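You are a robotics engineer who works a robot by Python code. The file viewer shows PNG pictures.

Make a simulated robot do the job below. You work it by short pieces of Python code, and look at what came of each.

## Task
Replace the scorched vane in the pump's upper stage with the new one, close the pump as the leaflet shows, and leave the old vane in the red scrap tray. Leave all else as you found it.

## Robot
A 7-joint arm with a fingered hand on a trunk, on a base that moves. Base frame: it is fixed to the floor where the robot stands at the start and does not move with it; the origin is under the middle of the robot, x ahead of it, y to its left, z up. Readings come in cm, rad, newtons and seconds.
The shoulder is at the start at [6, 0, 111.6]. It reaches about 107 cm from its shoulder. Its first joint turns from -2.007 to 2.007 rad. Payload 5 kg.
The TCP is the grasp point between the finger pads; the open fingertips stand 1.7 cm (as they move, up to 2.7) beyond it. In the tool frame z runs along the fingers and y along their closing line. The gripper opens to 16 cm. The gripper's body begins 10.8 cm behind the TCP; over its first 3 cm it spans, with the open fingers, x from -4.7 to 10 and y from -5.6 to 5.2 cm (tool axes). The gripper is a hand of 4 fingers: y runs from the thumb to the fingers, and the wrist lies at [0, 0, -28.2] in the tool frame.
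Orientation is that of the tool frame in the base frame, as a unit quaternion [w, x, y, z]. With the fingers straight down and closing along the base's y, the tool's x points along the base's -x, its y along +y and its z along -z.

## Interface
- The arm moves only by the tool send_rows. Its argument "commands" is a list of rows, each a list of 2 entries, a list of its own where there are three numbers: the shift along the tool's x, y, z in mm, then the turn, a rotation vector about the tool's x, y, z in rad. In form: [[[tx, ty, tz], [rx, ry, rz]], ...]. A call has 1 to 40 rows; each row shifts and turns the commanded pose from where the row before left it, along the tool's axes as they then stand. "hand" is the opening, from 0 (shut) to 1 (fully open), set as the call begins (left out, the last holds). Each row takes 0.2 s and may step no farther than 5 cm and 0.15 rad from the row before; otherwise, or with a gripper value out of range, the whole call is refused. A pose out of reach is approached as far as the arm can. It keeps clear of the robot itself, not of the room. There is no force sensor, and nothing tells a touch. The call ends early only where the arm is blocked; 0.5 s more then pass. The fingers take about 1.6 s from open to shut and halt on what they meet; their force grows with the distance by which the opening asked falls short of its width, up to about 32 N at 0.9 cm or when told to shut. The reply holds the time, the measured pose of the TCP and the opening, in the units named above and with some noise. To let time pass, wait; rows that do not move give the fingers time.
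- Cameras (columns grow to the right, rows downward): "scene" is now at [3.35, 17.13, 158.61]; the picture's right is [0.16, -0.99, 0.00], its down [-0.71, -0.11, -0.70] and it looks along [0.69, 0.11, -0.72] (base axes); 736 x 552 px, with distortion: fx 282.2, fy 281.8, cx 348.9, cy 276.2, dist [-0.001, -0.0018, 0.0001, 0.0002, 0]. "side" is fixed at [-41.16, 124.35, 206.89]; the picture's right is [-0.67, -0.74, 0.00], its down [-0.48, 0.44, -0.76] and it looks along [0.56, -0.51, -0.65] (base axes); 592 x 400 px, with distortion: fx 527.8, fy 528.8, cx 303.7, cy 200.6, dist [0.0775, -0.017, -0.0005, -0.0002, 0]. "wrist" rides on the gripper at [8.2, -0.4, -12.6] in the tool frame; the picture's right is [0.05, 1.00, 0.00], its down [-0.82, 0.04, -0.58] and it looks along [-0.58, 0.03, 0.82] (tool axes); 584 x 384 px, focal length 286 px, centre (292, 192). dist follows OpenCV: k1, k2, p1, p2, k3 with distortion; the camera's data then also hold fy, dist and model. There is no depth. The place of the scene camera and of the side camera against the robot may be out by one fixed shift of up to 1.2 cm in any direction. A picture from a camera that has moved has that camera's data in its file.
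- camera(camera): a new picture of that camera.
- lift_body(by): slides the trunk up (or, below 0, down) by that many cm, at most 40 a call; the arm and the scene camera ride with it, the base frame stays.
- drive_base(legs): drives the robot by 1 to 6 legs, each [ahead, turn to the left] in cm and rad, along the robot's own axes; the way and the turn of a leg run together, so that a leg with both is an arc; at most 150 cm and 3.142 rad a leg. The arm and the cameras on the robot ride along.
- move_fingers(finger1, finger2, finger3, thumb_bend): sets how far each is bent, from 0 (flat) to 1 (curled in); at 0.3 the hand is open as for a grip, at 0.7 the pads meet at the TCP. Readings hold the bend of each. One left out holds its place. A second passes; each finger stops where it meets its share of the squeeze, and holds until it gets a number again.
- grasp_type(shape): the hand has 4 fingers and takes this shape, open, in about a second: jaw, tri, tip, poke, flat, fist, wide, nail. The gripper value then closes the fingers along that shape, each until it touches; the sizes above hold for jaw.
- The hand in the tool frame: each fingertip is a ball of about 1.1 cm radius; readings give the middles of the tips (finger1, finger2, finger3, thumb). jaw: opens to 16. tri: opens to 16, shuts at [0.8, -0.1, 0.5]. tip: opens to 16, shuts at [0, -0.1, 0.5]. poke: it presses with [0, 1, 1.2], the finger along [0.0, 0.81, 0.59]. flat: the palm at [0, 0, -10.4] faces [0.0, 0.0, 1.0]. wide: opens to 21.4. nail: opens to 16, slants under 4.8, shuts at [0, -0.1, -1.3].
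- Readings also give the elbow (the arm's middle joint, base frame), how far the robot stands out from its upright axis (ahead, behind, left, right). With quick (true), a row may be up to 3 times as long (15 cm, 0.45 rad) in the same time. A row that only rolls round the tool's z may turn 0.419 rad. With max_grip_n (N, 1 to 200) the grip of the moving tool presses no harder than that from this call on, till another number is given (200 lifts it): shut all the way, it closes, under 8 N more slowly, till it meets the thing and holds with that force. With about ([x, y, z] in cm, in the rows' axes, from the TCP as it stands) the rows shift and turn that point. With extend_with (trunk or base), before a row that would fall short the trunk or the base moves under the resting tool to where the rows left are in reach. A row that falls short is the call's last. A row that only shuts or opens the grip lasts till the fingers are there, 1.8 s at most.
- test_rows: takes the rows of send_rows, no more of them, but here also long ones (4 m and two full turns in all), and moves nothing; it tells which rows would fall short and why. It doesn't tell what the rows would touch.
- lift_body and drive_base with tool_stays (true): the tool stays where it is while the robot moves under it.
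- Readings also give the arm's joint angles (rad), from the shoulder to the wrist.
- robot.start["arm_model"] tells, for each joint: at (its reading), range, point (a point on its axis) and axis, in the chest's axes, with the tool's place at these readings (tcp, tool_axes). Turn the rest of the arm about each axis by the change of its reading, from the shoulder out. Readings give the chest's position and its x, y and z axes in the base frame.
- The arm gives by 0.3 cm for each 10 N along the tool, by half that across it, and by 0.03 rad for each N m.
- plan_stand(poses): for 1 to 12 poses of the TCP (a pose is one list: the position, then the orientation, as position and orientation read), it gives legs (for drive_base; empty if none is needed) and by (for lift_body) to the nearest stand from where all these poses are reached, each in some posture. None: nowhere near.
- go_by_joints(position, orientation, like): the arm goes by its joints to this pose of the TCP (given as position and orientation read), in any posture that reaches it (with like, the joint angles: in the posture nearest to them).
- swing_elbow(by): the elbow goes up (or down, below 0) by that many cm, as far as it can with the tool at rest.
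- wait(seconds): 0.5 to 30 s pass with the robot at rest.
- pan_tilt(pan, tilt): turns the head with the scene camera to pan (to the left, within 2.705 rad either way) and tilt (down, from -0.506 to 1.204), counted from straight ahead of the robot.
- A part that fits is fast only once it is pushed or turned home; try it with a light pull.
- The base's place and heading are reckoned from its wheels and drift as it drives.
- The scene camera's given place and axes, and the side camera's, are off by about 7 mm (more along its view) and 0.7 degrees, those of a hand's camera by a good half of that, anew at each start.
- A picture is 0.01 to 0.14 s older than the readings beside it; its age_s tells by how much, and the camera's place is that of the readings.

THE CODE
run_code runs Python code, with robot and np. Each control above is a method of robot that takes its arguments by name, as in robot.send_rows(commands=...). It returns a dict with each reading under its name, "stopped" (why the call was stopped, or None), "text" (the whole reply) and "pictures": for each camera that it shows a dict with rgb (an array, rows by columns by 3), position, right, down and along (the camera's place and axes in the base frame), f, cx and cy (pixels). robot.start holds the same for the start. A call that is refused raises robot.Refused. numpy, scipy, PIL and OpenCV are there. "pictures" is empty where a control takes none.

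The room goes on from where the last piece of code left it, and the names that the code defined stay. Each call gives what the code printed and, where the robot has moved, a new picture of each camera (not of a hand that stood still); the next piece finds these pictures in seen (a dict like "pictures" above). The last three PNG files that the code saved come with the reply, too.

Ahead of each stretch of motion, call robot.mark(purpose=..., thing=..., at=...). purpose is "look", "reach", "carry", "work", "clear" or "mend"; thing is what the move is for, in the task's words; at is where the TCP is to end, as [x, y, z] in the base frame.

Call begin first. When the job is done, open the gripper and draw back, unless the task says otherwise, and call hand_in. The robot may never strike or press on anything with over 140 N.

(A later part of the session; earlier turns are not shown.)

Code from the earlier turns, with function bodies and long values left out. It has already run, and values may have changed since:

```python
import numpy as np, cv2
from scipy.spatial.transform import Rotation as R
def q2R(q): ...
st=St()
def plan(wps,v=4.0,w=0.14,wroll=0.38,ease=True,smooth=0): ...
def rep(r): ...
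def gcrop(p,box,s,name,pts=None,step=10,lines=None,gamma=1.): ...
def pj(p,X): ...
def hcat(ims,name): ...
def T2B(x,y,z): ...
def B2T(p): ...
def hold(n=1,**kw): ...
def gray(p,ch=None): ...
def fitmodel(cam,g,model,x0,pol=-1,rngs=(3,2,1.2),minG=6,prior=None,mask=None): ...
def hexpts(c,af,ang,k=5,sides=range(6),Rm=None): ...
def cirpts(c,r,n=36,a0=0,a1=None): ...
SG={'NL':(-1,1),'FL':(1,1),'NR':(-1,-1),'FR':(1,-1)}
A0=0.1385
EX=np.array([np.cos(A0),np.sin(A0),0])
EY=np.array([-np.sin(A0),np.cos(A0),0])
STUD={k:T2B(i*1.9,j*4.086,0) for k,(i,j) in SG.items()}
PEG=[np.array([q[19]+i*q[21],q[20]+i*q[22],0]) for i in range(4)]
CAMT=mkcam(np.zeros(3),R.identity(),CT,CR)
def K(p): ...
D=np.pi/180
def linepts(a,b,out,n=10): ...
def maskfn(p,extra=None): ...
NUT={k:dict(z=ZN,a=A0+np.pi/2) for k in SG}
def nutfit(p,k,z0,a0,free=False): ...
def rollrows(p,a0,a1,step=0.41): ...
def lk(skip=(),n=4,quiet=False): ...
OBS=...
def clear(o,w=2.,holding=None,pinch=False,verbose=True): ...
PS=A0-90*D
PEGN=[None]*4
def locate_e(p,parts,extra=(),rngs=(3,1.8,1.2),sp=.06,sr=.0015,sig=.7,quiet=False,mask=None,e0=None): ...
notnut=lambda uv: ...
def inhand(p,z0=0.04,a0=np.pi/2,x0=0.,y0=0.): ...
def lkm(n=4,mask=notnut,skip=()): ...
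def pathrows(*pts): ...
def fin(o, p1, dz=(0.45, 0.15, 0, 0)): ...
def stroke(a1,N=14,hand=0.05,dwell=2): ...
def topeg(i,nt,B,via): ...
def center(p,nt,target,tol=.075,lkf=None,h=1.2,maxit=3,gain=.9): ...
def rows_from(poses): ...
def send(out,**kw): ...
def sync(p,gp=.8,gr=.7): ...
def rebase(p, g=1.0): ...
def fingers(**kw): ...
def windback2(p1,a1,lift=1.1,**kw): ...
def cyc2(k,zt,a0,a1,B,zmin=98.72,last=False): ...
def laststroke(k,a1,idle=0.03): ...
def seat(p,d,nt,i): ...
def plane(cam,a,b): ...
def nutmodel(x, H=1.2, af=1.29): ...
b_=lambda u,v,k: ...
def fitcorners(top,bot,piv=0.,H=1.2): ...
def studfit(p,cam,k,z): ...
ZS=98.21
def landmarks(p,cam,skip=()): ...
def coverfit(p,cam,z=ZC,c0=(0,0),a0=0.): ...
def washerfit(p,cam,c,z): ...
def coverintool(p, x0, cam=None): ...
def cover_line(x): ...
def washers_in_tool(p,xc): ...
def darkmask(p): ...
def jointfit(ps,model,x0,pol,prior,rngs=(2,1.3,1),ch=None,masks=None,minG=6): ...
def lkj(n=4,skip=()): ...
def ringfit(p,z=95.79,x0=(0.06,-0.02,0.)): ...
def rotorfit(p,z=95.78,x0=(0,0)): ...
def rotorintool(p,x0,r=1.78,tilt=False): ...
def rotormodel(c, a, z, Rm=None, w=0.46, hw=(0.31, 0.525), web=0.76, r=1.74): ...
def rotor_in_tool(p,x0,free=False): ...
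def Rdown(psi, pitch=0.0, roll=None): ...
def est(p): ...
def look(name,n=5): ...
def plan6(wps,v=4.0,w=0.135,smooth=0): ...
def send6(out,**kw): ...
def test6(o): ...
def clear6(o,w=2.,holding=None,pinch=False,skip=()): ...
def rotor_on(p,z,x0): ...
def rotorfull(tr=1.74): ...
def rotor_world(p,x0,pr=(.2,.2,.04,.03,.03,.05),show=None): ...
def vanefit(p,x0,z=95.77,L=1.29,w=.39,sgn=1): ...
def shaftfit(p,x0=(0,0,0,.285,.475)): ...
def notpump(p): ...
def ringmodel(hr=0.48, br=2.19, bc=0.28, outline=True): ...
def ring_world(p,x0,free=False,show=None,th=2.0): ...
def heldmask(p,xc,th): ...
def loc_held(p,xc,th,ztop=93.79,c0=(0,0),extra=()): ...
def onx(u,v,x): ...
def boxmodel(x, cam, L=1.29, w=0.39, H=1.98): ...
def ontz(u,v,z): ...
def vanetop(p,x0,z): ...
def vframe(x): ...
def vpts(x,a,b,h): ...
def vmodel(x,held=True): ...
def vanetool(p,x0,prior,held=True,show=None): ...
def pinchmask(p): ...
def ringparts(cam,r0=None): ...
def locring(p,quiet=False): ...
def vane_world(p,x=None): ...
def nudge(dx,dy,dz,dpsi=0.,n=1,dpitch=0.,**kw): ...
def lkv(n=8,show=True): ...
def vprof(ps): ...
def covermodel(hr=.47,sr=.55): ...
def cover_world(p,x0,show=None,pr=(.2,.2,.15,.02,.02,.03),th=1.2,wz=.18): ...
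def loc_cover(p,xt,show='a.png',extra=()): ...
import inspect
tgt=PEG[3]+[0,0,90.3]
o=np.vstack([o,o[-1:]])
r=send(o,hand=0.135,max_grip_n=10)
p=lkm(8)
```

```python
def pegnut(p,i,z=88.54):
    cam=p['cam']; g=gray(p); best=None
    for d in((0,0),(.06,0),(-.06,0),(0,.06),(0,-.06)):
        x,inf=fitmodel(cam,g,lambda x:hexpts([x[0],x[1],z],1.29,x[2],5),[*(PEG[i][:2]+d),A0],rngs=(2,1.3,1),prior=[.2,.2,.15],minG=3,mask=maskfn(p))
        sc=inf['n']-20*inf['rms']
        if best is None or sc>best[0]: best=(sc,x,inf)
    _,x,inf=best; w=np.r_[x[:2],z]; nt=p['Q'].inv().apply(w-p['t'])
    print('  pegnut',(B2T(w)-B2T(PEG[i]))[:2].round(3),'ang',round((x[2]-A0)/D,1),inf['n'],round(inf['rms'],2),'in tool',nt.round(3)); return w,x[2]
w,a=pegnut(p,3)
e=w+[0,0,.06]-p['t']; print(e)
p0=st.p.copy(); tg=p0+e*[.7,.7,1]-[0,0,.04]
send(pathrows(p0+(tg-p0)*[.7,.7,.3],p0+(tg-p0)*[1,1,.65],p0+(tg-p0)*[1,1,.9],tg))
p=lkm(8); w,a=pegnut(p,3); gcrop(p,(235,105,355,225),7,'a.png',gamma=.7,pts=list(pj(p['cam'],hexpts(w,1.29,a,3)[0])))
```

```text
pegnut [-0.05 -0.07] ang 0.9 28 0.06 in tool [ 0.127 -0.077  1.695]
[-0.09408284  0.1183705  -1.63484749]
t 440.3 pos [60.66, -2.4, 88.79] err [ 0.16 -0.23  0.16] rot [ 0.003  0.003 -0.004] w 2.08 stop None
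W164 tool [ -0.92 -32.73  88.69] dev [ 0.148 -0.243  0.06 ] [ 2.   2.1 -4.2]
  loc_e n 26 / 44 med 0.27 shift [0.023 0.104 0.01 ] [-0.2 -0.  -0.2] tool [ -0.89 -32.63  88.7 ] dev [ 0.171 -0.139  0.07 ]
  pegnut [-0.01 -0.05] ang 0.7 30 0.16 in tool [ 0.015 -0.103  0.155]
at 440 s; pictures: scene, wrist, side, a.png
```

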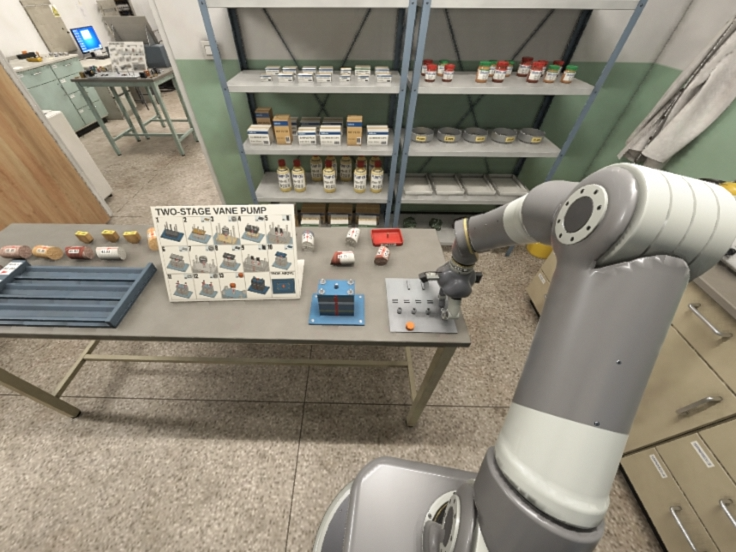

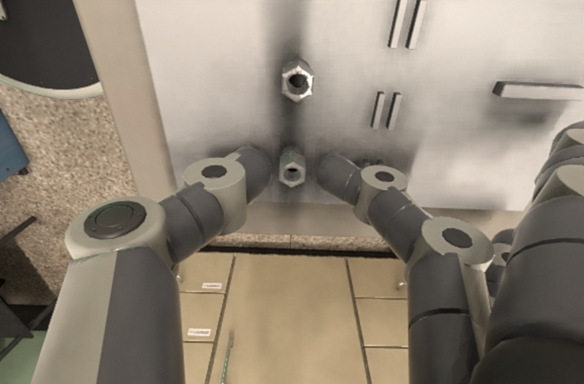

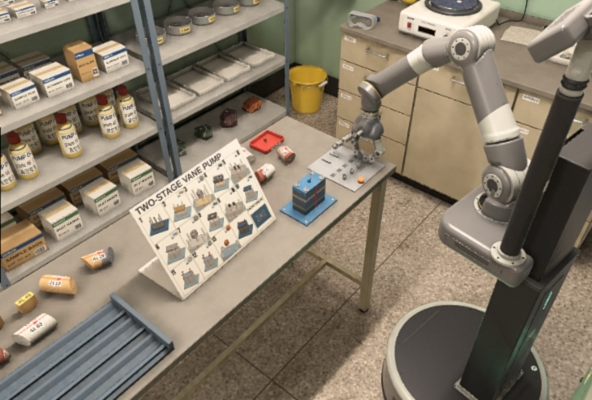

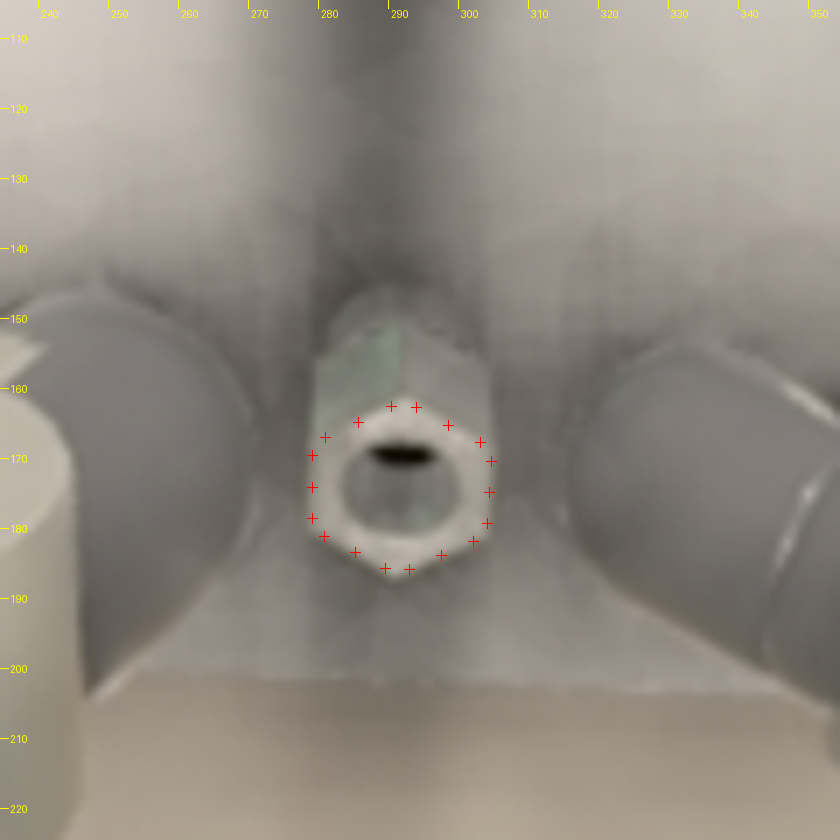

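```python
nudge(-.04,0,-.13)
r=hold(2,hand=0.04,max_grip_n=10); print(r['fingertips'],r['bend'])
p=lkm(6); x,inf=inhand(p,0.04); print(x.round(3),inf['n']); pa=p
robot.mark(purpose='carry',thing='nut',at=list(STUD['FL']+[0,0,98.9]))
p0=st.p.copy(); r=send(pathrows(*[p0+[0,0,k] for k in(.3,.8,1.4)])); print(r['fingertips'],r['bend'])
PEGN[3]=None; OBS.pop('nut3',None)
p=lkm(8); x,inf=inhand(p,0.04); print(x.round(3),inf['n'])
hcat([gcrop(q,(265,140,320,200),10,None,gamma=.7,step=5) for q in(pa,p)],'a.png')
```

```text
t 440.8 pos [60.55, -2.42, 88.63] err [ 0.09 -0.25  0.13] rot [ 0.003  0.    -0.004] w 2.08 stop None
t 442.3 pos [60.55, -2.42, 88.62] err [ 0.09 -0.25  0.12] rot [ 0.003  0.    -0.004] w 0.95 stop None
[[2.96, 10.47, -0.05], [-0.06, 1.54, 0.59], [-3.04, 10.53, 0.02], [-0.04, -1.64, 0.46]] [0.19, 0.68, 0.19, 0.68]
W165 tool [ -1.04 -32.72  88.57] dev [ 0.067 -0.245  0.073] [ 2.2  0.8 -4. ]
  loc_e n 28 / 40 med 0.3 shift [0.046 0.096 0.04 ] [-0.1  0.3 -0.3] tool [ -0.98 -32.63  88.61] dev [ 0.113 -0.149  0.112]
[-0.037 -0.001  1.55 ] 14
t 443.3 pos [60.66, -2.49, 89.94] err [ 0.2  -0.32  0.04] rot [ 0.003  0.    -0.004] w 0.95 stop None
[[3.03, 9.87, 0.31], [-0.06, 1.54, 0.59], [-3.02, 9.5, 0.4], [-0.04, -1.64, 0.46]] [0.24, 0.68, 0.27, 0.68]
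W166 tool [ -1.01 -32.76  89.94] dev [ 0.108 -0.279  0.049] [ 2.2  1.5 -3.9]
  loc_e n 31 / 56 med 0.22 shift [0.09  0.023 0.05 ] [-0.   0.  -0.4] tool [ -0.92 -32.75  89.99] dev [ 0.198 -0.256  0.099]
[0.01  0.068 1.551] 15
at 443 s; pictures: scene, wrist, side, a.png
```

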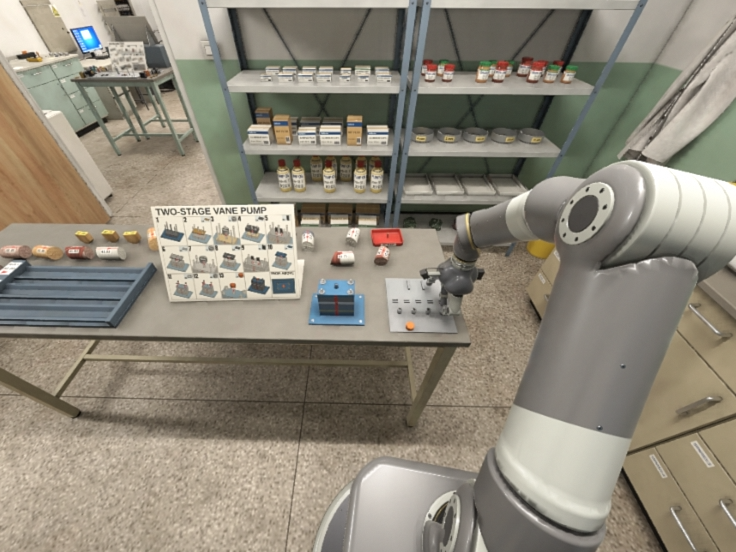

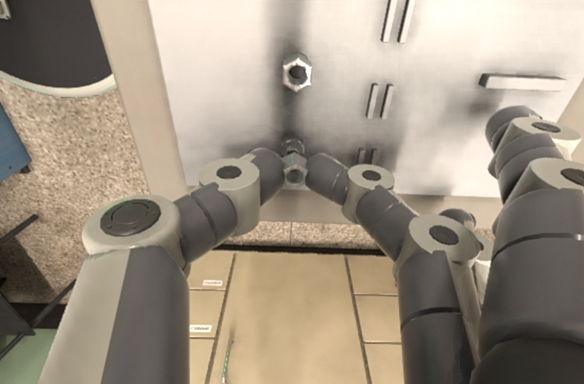

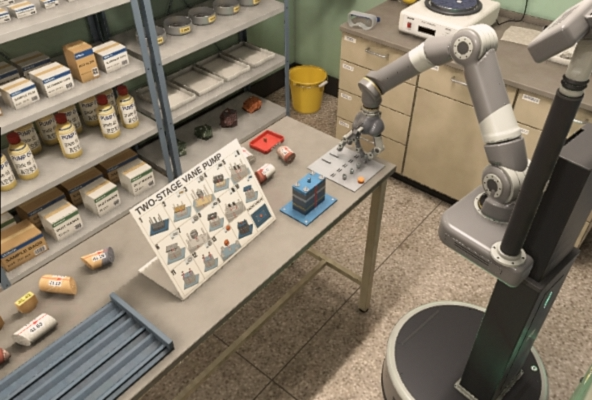

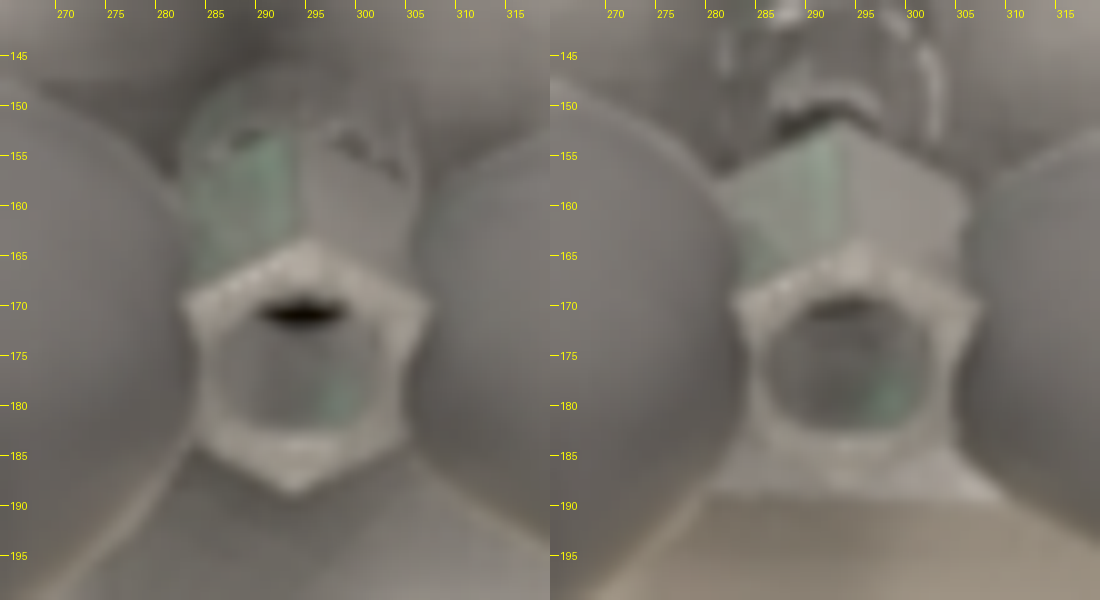

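```python
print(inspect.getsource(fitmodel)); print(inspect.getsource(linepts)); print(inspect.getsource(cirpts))
xn=fitcorners({0:(295.2,163.4),1:(307.5,169.8),5:(282.2,169.5)},{0:(293.3,151.2),5:(280.5,157.8)})
def nutpose(p,x0=None,show=None,H=1.2):
    g=gray(p)
    def mdl(x):
        t,b,c,Rm=nutmodel(x,H); L=[]
        for C,es in((t,((5,0),(0,1),(2,3),(3,4))),(b,((5,0),(0,1)))):
            m=C.mean(0)
            for i,j in es:
                n=(C[i]+C[j])/2-m; n/=np.linalg.norm(n); s=np.linspace(.2,.8,5)[:,None]
                L.append((C[i]+(C[j]-C[i])*s,np.tile(n,(5,1))))
        a=np.r_[np.linspace(.9,2*np.pi-.9,16)]; u=Rm.apply(np.stack([np.cos(a),np.sin(a),0*a],1)); L.append((x[:3]+u*x[6],u))
        s=(0.5-x[2])/Rm.apply([0,0,1])[2]
        return np.vstack([l[0] for l in L]),np.vstack([l[1] for l in L])
    x0=np.r_[(x0 if x0 is not None else np.array([0,.03,.03,.05,0,0]))[:6],.44]
    x,i=fitmodel(CAMT,g,mdl,x0,pol=0,rngs=(1.8,1.2,1),prior=[.1,.15,.1,.08,.06,.06,.03],minG=2)
    t,b,c,Rm=nutmodel(x,H); print('  nut in tool top',x[:3].round(3),'rot',(x[3:6]/D).round(1),'bottom',c.round(3),'r',x[6].round(2),i['n'],round(i['rms'],2))
    if show: gcrop(p,(265,135,320,200),12,show,gamma=.7,step=5,pts=list(pj(CAMT,mdl(x)[0])))
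    return x,c
xn,nb=nutpose(p,xn,'a.png')
```

```text
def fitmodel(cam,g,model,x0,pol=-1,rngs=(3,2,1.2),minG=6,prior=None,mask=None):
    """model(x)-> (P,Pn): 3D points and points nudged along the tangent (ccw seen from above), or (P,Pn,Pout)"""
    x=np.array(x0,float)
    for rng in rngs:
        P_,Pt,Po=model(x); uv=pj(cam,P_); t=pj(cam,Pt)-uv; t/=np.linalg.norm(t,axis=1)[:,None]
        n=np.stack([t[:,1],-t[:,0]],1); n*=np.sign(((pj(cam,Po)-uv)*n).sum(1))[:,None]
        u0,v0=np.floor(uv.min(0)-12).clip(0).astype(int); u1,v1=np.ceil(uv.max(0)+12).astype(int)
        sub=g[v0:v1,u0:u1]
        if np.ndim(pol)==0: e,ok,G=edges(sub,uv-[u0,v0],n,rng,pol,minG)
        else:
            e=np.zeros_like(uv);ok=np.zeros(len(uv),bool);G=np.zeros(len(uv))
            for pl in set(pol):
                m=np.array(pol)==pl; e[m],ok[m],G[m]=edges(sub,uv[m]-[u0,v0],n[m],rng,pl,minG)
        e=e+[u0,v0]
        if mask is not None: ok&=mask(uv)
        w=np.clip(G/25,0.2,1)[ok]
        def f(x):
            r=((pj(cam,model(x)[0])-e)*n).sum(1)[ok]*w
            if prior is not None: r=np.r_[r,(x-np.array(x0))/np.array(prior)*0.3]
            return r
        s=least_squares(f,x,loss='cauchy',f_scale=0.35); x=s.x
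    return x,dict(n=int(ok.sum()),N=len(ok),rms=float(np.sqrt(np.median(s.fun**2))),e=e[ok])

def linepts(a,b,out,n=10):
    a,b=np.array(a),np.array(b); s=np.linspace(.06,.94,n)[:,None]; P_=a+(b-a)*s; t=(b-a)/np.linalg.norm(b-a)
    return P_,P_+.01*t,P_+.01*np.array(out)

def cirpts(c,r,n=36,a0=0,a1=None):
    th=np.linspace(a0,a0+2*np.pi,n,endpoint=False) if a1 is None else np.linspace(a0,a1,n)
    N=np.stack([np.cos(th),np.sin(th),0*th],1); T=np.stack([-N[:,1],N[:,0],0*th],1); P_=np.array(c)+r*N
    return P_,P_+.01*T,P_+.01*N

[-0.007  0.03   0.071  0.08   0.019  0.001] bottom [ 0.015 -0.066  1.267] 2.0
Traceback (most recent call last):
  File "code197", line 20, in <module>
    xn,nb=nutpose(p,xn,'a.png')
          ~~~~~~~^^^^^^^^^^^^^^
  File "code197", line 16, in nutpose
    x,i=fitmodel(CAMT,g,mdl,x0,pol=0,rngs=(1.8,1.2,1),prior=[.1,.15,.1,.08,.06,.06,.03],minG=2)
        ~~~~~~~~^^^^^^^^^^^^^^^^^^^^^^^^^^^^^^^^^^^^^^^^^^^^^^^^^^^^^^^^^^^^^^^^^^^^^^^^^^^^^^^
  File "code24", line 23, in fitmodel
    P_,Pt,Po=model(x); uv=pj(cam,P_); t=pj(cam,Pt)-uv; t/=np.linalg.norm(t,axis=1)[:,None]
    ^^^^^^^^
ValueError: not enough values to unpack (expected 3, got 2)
at 443 s; pictures: none, as the robot has not moved
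```

```python
def nutpose(p,x0=None,show=None,H=1.2):
    g=gray(p)
    def mdl(x):
        t,b,c,Rm=nutmodel(x,H); L=[]; ax=Rm.apply([0,0,1])
        for C,es in((t,((5,0),(0,1),(2,3),(3,4))),(b,((5,0),(0,1)))):
            m=C.mean(0)
            for i,j in es:
                n=(C[i]+C[j])/2-m; n/=np.linalg.norm(n); s=np.linspace(.2,.8,5)[:,None]
                L.append((C[i]+(C[j]-C[i])*s,np.tile(n,(5,1))))
        a=np.linspace(.9,2*np.pi-.9,16); u=Rm.apply(np.stack([np.cos(a),np.sin(a),0*a],1)); L.append((x[:3]+u*x[6],u))
        P_,N=np.vstack([l[0] for l in L]),np.vstack([l[1] for l in L])
        return P_,P_+.01*np.cross(ax,N),P_+.01*N
    x0=np.r_[(x0 if x0 is not None else np.array([0,.03,.05,.06,0,0]))[:6],.44]
    x,i=fitmodel(CAMT,g,mdl,x0,pol=0,rngs=(1.8,1.2,1),prior=[.1,.15,.1,.08,.06,.06,.03],minG=2)
    t,b,c,Rm=nutmodel(x,H); print('  nut in tool top',x[:3].round(3),'rot',(x[3:6]/D).round(1),'bottom',c.round(3),'r',x[6].round(2),i['n'],round(i['rms'],2))
    if show: gcrop(p,(265,135,320,200),12,show,gamma=.7,step=5,pts=list(pj(CAMT,mdl(x)[0])))
    return x,c
xn,nb=nutpose(p,xn,'a.png')
```

```text
nut in tool top [-0.006  0.04   0.052] rot [ 4.   1.1 -0.4] bottom [ 0.017 -0.044  1.249] r 0.44 43 0.06
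at 443 s; pictures: a.png
```

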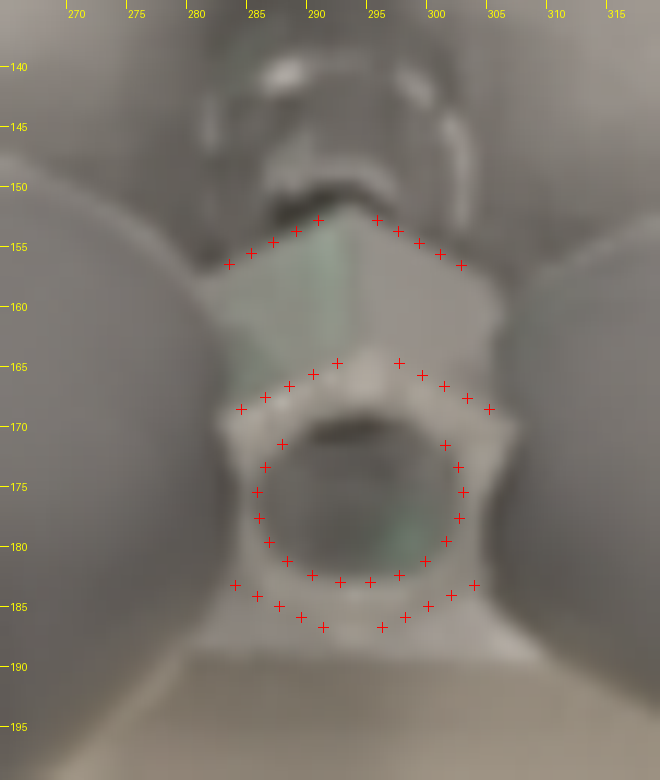

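```python
def tostud(k,nb,a,B=np.zeros(3),h=.35):
    tgt=STUD[k]+[0,0,ZS+h]-Rdown(a).apply(nb)-B; t0=B2T(st.p); t1=B2T(tgt); a0=st.psi
    f=lambda s:a0+(a-a0)*s
    wps=[(T2B(t0[0],t0[1]+1,t0[2]+3.5),f(.1)),(T2B(t0[0]*.6+t1[0]*.4,max(t0[1]+4,-17),100.5),f(.55)),(T2B(t1[0],t1[1]-2.5,102.),f(.93)),(tgt+[0,0,1.5],a),(tgt+[0,0,.6],a)]
    o=fin(plan(wps,smooth=2.),tgt,(.25,.05,0)); return o
a=A0+86*D; o=tostud('FL',nb,a); print(len(o)); 
for n0,n1 in((0,6),(6,14),(14,22),(22,40)):
    p_=st.p.copy(),st.psi; st.p,st.psi=(o[n0-1][:3],o[n0-1][3]) if n0 else p_
    clear(o[n0:n1],1,True,True); st.p,st.psi=p_
print(np.c_[[B2T(q[:3]) for q in o],((o[:,3]-A0)/D).round()])
print(robot.test_rows(commands=rows_from([(a_[:3],Rdown(a_[3],a_[4])) for a_ in o]))['text'])
```

```text
27
clear {'table': 1.6, 'nut2': 2.6}
clear {'pump': 0.6}
clear {'pump': 0.7}
clear {'pump': -0.2}
[[ -1.08 -32.27  90.59 -86.  ]
 [ -1.08 -31.89  91.91 -80.  ]
 [ -1.06 -31.26  93.3  -72.  ]
 [ -0.96 -29.98  94.13 -64.  ]
 [ -0.84 -28.56  94.83 -56.  ]
 [ -0.73 -27.13  95.53 -49.  ]
 [ -0.61 -25.71  96.23 -41.  ]
 [ -0.5  -24.29  96.93 -33.  ]
 [ -0.38 -22.86  97.62 -25.  ]
 [ -0.26 -21.44  98.32 -17.  ]
 [ -0.15 -20.01  99.02 -10.  ]
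 [ -0.03 -18.59  99.72  -2.  ]
 [  0.09 -17.08 100.36   6.  ]
 [  0.28 -15.08 100.65  14.  ]
 [  0.48 -12.91 100.83  22.  ]
 [  0.69 -10.74 101.    29.  ]
 [  0.9   -8.57 101.18  37.  ]
 [  1.1   -6.4  101.35  45.  ]
 [  1.31  -4.23 101.53  53.  ]
 [  1.51  -2.06 101.7   60.  ]
 [  1.72   0.11 101.88  68.  ]
 [  1.85   2.07 101.83  76.  ]
 [  1.86   3.44 101.41  83.  ]
 [  1.86   4.11 100.41  86.  ]
 [  1.86   4.11 100.06  86.  ]
 [  1.86   4.11  99.86  86.  ]
 [  1.86   4.11  99.81  86.  ]]
every row is in reach
fingertips at the last pose, as now bent (base frame): [[48.8, 30.5, 99.6], [57.0, 34.1, 99.3], [48.8, 36.5, 99.5], [60.0, 34.3, 99.5]]
at 443 s; pictures: scene, wrist, side
```

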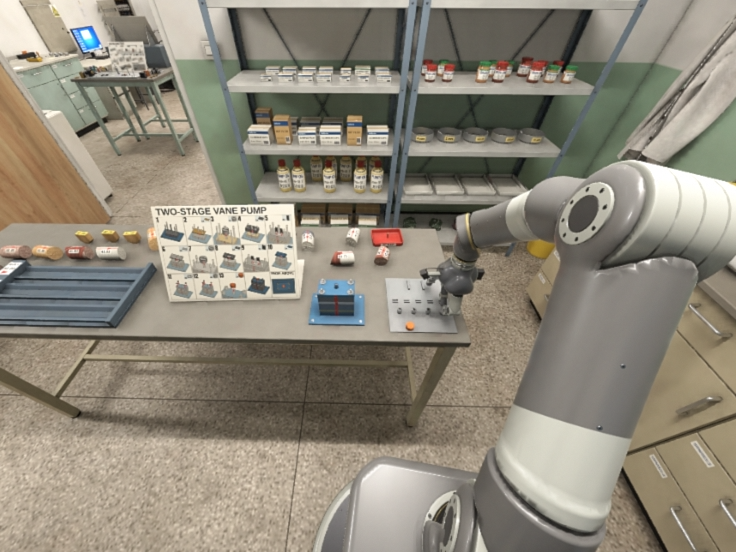

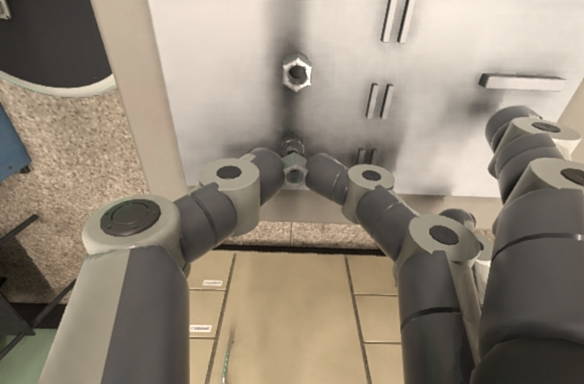

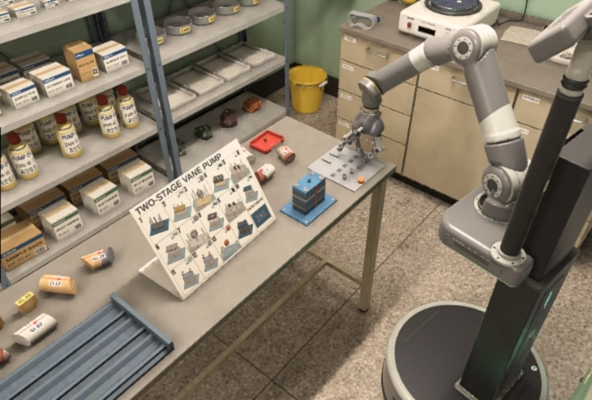

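```python
def tostud(k,nb,a,B=np.zeros(3),h=.35):
    tgt=STUD[k]+[0,0,ZS+h]-Rdown(a).apply(nb)-B; t0=B2T(st.p); t1=B2T(tgt); a0=st.psi
    f=lambda s:a0+(a-a0)*s
    wps=[(T2B(t0[0],t0[1]+.5,t0[2]+4),f(.1)),(T2B(t0[0]*.6+t1[0]*.4,max(t0[1]+2.5,-18),101.6),f(.5)),(T2B(t1[0],t1[1]-2.5,102.4),f(.92)),(tgt+[0,0,1.5],a),(tgt+[0,0,.6],a)]
    o=fin(plan(wps,smooth=2.),tgt,(.25,.05,0)); return o
o=tostud('FL',nb,a); clear(o[:-5],1,True,True)
r=send(o); print(r['fingertips'])
def offb(p,nb,k,z):
    d=p['t']+p['Q'].apply(nb)-(STUD[k]+[0,0,z]); print('  nut bottom off',d.round(3)); return d
p=lk(['FL'],8); xn,nb2=nutpose(p,xn); d=offb(p,nb,'FL',ZS)
gcrop(p,(255,115,335,205),9,'a.png',gamma=.8,pts=list(pj(p['cam'],cirpts(STUD['FL']+[0,0,ZS],.3,8)[0]))+list(pj(p['cam'],cirpts(STUD['FL']+[0,0,97.19],.91,12)[0])))
```

```text
clear {'pump': 1.7, 'table': 1.6, 'nut2': 2.6}
t 448.9 pos [58.55, 34.27, 99.9] err [ 0.23 -0.19  0.09] rot [-0.001  0.001 -0.001] w 0.95 stop None
[[3.03, 9.87, 0.31], [-0.06, 1.54, 0.59], [-3.02, 9.5, 0.4], [-0.04, -1.64, 0.46]]
W167 tool [ 1.96  3.92 99.9 ] dev [ 0.128 -0.174  0.096] [-0.6  0.5 -1.8]
  loc ['bFL'] shift [ 0.037 -0.029 -0.011] res 0.4 tool [ 1.99  3.88 99.89] dev [ 0.164 -0.203  0.085]
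  nut in tool top [-0.053  0.033  0.131] rot [ 3.6  0.6 -0.6] bottom [-0.041 -0.042  1.328] r 0.44 45 0.07
  nut bottom off [ 0.164 -0.205  0.435]
at 449 s; pictures: scene, wrist, side, a.png
```

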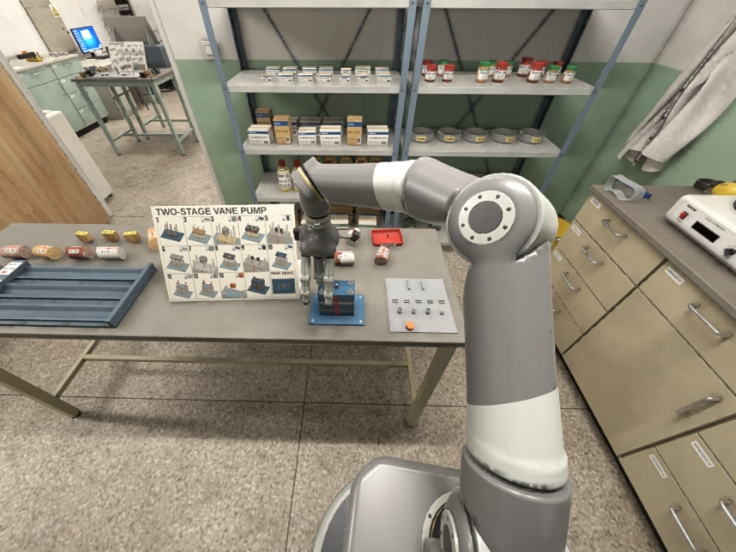

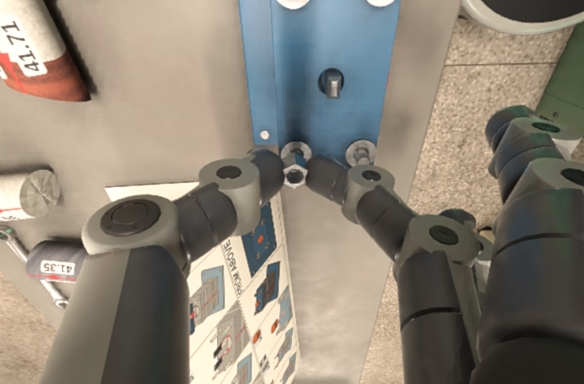

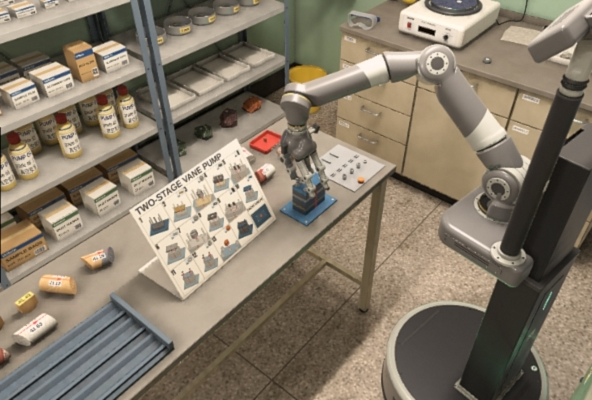

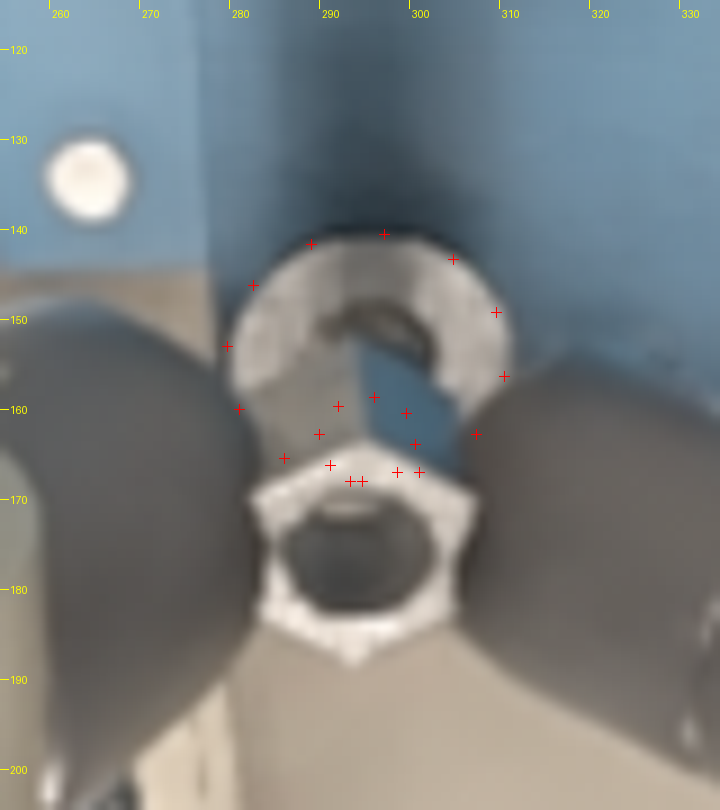

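```python
nb=np.array([0.0,-.043,1.27])
WASH={'NL':(-.04,.06),'FL':(-.06,.065),'NR':(-.02,.03),'FR':(-.03,.03)}
COV0=np.array([.01,.08,96.99])
def pumpparts(cam,k):
    Rm=R.from_euler('z',A0); f=lambda M:tuple(Rm.apply(q)+T2B(*COV0) for q in M); L=[]
    for s in(-1,1):
        L.append((f(linepts([s*2.866,-5.255,0],[s*2.866,5.255,0],[s,0,0],24)),0)); L.append((f(linepts([-2.866,s*5.255,0],[2.866,s*5.255,0],[0,s,0],12)),0))
    for j in SG:
        dv=cam['position']-STUD[j]; a=np.arctan2(dv[1],dv[0])
        L.append((cirpts(STUD[j]+WASH[j][0]*EX+WASH[j][1]*EY+[0,0,97.19],.908,10,a-1.2,a+1.2),-1))
        if NUT[j] is None and j!=k: L.append((cirpts(STUD[j]+[0,0,ZS],.3,10),-1))
    return L
q=dict(p); locate_e(q,pumpparts(K(p),'FL'),extra=p['L'],mask=maskfn(p)); d2=offb(q,nb,'FL',ZS); d=offb(p,nb,'FL',ZS)
```

```text
  loc_e n 48 / 60 med 0.34 shift [ 0.012 -0.024  0.023] [-0.7 -0.7 -0.9] tool [ 1.97  3.89 99.93] dev [ 0.14  -0.198  0.119]
  nut bottom off [ 0.138 -0.183  0.448]
  nut bottom off [ 0.162 -0.188  0.414]
at 449 s; pictures: none, as the robot has not moved
```

```python
def lkp(k,n=8):
    p=lk([k],n,quiet=True); locate_e(p,pumpparts(K(p),k),extra=p['L'],mask=maskfn(p)); return p
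send(pathrows(st.p-np.array([.15,-.185,.25])*[.7,.7,1]))
p=lkp('FL'); d=offb(p,nb,'FL',ZS)
gcrop(p,(255,115,335,205),9,'a.png',gamma=.8,pts=list(pj(p['cam'],cirpts(STUD['FL']+[0,0,ZS],.3,8)[0]))+list(pj(p['cam'],cirpts(STUD['FL']+[0,0,97.19],.91,12)[0])))
```

```text
t 449.4 pos [58.37, 34.29, 99.84] err [ 0.16 -0.3   0.28] rot [-0.001  0.001 -0.001] w 0.95 stop None
W168 tool [ 1.78  4.03 99.7 ] dev [ 0.035 -0.218  0.142] [-1.4  0.3 -2.6]
  loc_e n 48 / 58 med 0.2 shift [ 0.101 -0.028 -0.05 ] [-0.7 -0.3  0.2] tool [ 1.87  3.99 99.65] dev [ 0.136 -0.246  0.093]
  nut bottom off [ 0.029 -0.102  0.172]
at 449 s; pictures: scene, wrist, side, a.png
```

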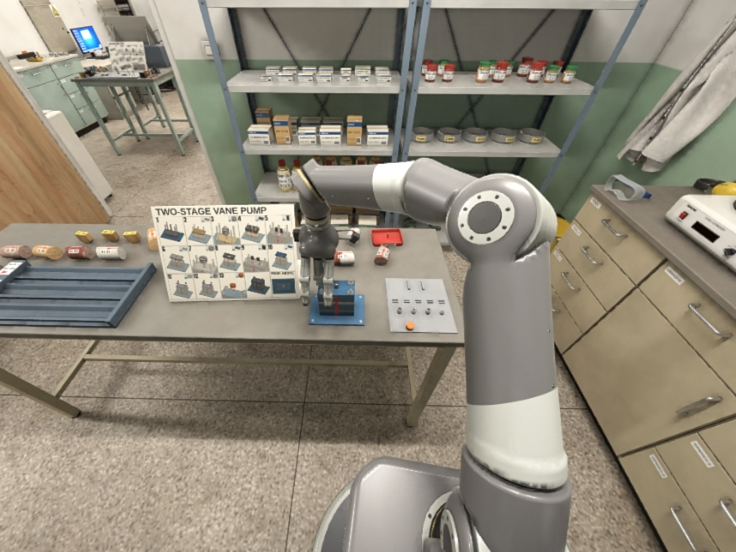

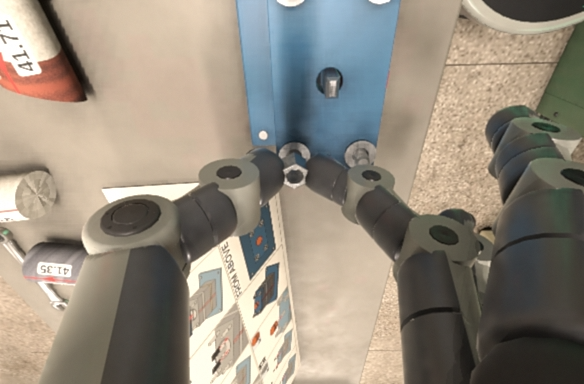

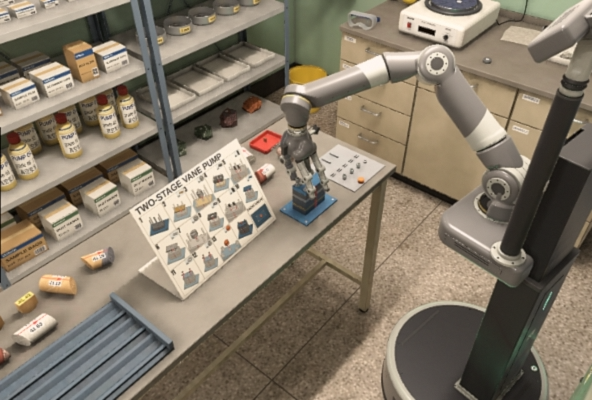

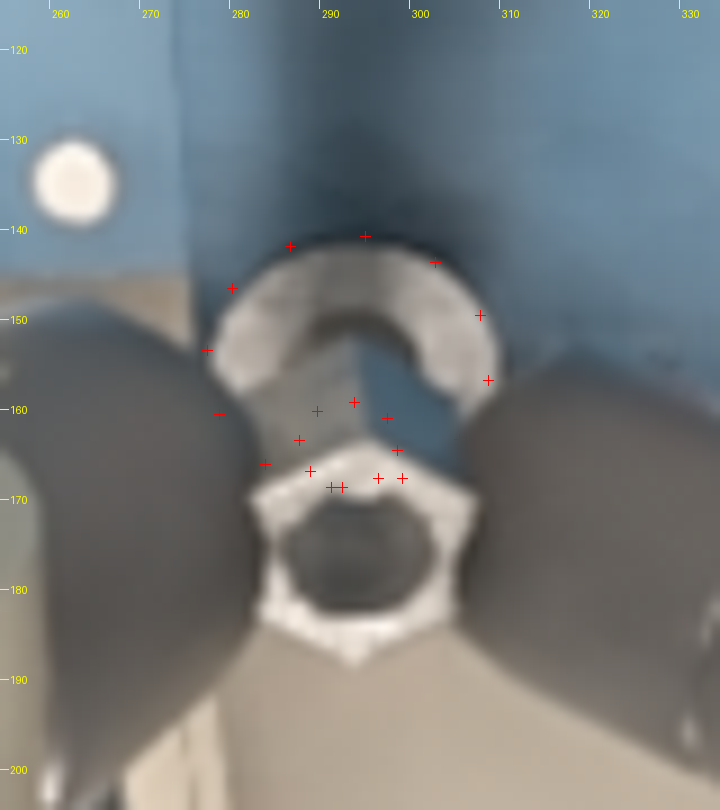

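```python
p0=st.p+np.array([-.02,.07,0])
send(pathrows(*[p0-[0,0,k] for k in(.05,.25,.5)]))
p=lkp('FL'); d=offb(p,nb,'FL',97.63); xn2,nb2=nutpose(p,xn)
gcrop(p,(255,115,335,205),9,'a.png',gamma=.8)
```

```text
t 450.3 pos [58.34, 34.53, 99.12] err [ 0.15 -0.13  0.06] rot [-0.001  0.001 -0.001] w 0.91 stop None
W169 tool [ 1.73  4.23 99.11] dev [-0.022 -0.098  0.046] [-0.2  0.  -1.6]
  loc_e n 43 / 52 med 0.16 shift [ 0.095 -0.066  0.002] [-1.3 -0.5  0.2] tool [ 1.81  4.15 99.11] dev [ 0.073 -0.164  0.049]
  nut bottom off [-0.054  0.051  0.208]
  nut in tool top [-0.105  0.03   0.237] rot [ 3.5 -1.2 -0.4] bottom [-0.13  -0.044  1.434] r 0.45 42 0.08
at 450 s; pictures: scene, wrist, side, a.png
```

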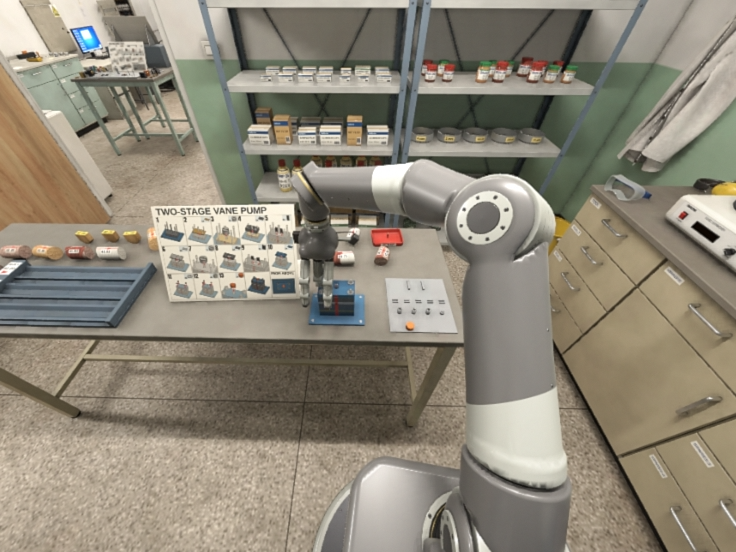

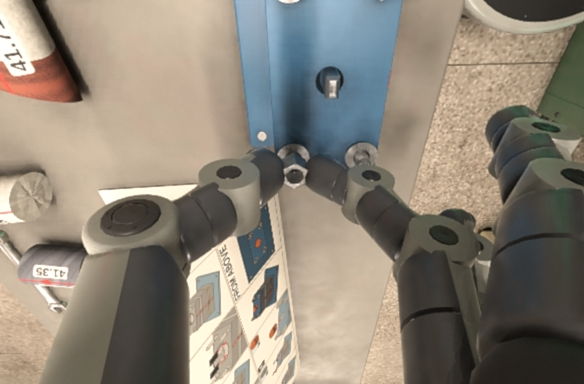

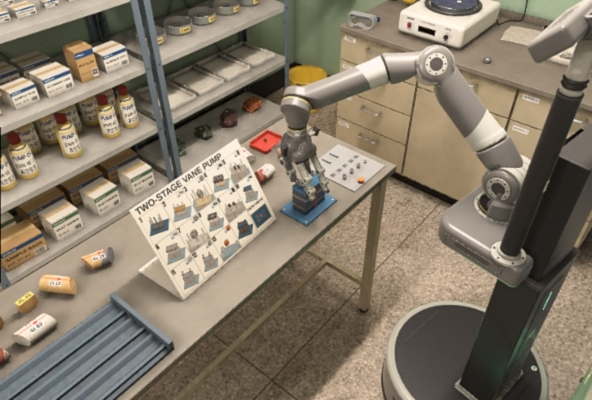

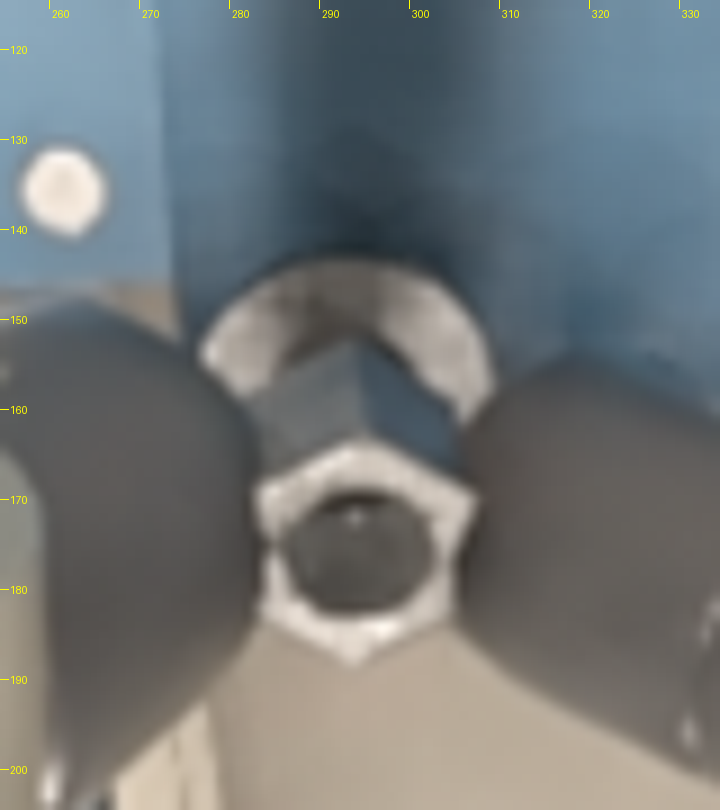

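```python
o=rollrows(STUD['FL']+[0,0,98.8],st.psi,A0-174*D,step=.1); c=clear(o,1,True,False); print(c['leaf'])
assert c['leaf']>.45
robot.mark(purpose='work',thing='nut',at=list(STUD['FL']+[0,0,98.8]))
p0=st.p.copy(); a0=st.psi; p1=np.r_[(STUD['FL']+[-.07,.08,0])[:2],p0[2]-.33]; a1=A0-174*D
o=np.vstack([np.r_[p0+[0,0,-.15],a0,0],np.r_[p0*.7+p1*.3,a0-.06,0],np.r_[p1,a0-.2,0]]); o[1,2]=p0[2]-.28
o=np.vstack([o,rollrows(p1,a0-.2,a1)])
r=send(o); print(r['fingertips'],r['bend'])
p=lkp('FL'); d=offb(p,nb,'FL',97.63); z,an=nutfit(p,'FL',98.75,st.psi+np.pi/2)
gcrop(p,(255,115,335,205),9,'a.png',gamma=.8)
```

```text
clear {'pump': -0.8, 'leaf': 0.9}
0.9203699042530582
t 453.7 pos [58.41, 34.35, 98.85] err [ 0.12 -0.17  0.12] rot [-0.002 -0.002 -0.001] w 0.96 stop None
[[2.95, 9.49, 0.4], [-0.08, 1.31, 0.55], [-3.02, 9.5, 0.4], [-0.01, -1.83, 0.46]] [0.27, 0.69, 0.27, 0.68]
W170 tool [ 1.89  4.04 98.77] dev [ 0.069 -0.125  0.045] [-0.7 -1.3 -1.5]
  loc_e n 47 / 58 med 0.18 shift [-0.005 -0.099 -0.055] [ 0.9 -0.3  0.4] tool [ 1.87  3.94 98.72] dev [ 0.064 -0.224 -0.011]
  nut bottom off [-0.015 -0.102 -0.181]
  nut FL top 98.855 rise 0.525 angle off 5.6 side -0.033 13 0.09
at 454 s; pictures: scene, wrist, side, a.png
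```

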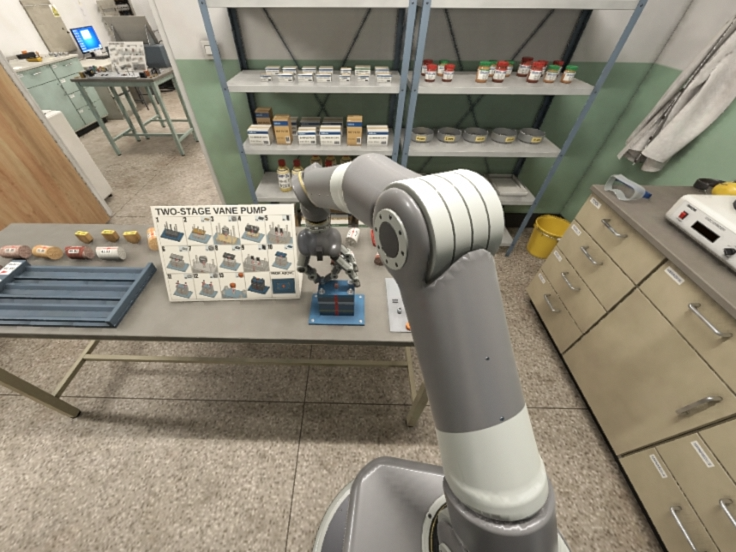

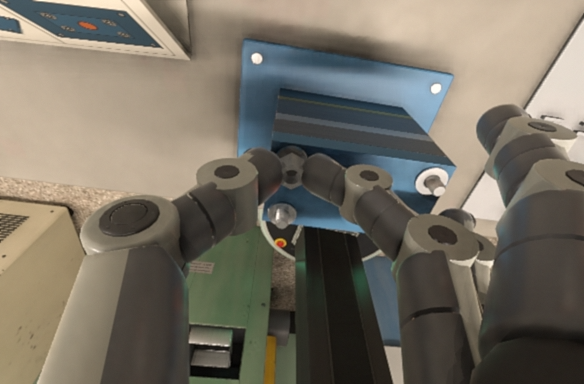

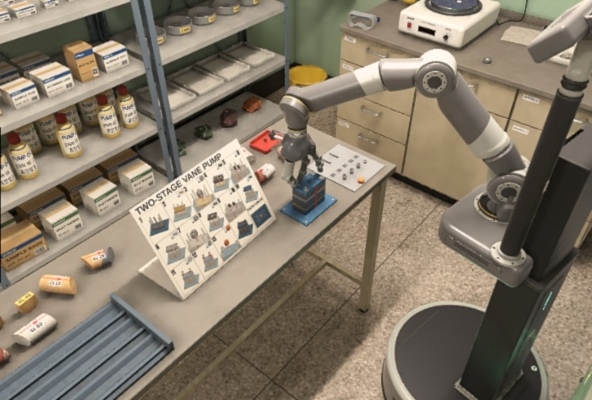

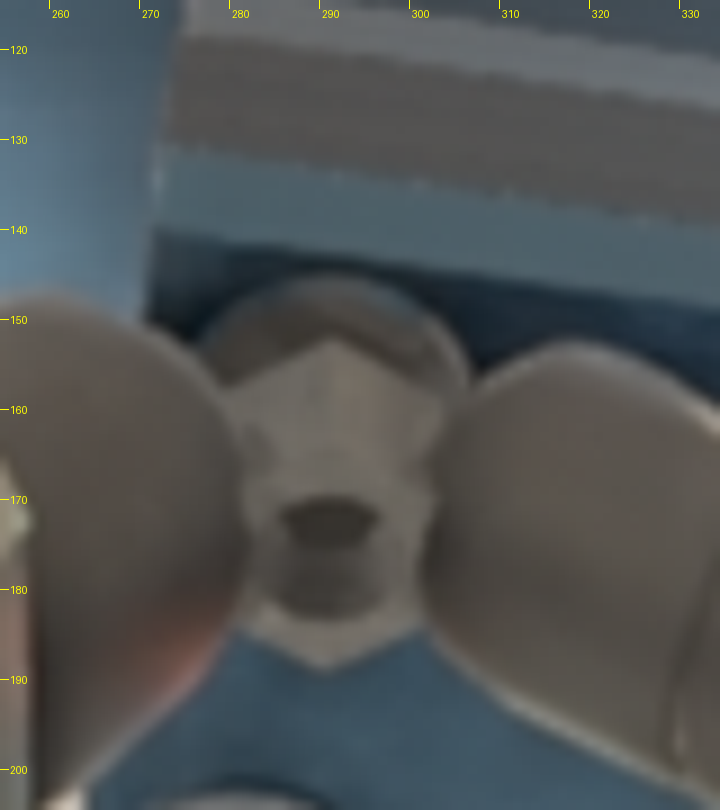

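```python
OPEN2=dict(finger2=.65,thumb_bend=.645,finger1=.265,finger3=.265); SH2=dict(finger2=.695,thumb_bend=.69)
fingers(**OPEN2)
BFL=np.array([.1,-.14,.06])
windback2(STUD['FL']+[0,0,98.8]-BFL,A0+66*D)
p=lkp('FL'); z,an=nutfit(p,'FL',98.75,st.psi+np.pi/2); print(p['Q'].inv().apply(STUD['FL']+[0,0,z]-p['t']))
gcrop(p,(255,115,335,205),9,'a.png',gamma=.8,pts=list(pj(p['cam'],hexpts(STUD['FL']+[0,0,z],1.29,an,3)[0])))
```

```text
t 454.7 pos [58.46, 34.33, 98.87] err [ 0.17 -0.19  0.14] rot [-0.004 -0.002 -0.001] w 10.96 stop None
   tips [[2.96, 9.62, 0.38], [-0.07, 1.95, 0.62], [-3.05, 9.66, 0.36], [-0.06, -2.47, 0.43]] [0.26, 0.65, 0.26, 0.64]
t 458.0 pos [58.19, 34.45, 98.84] err [-0.07 -0.13  0.1 ] rot [ 0.001 -0.002  0.004] w 10.94 stop None
W171 tool [ 1.69  4.05 98.74] dev [-0.103 -0.207  0.004] [ 1.4 -2.2  2.6]
  loc_e n 58 / 75 med 0.24 shift [ 0.049 -0.068  0.027] [-0.3 -0.2  1.4] tool [ 1.73  3.97 98.77] dev [-0.054 -0.274  0.031]
  nut FL top 98.802 rise 0.472 angle off 2.0 side 0.006 30 0.15
[-0.17137269 -0.11185468 -0.03056566]
at 458 s; pictures: scene, wrist, side, a.png
```

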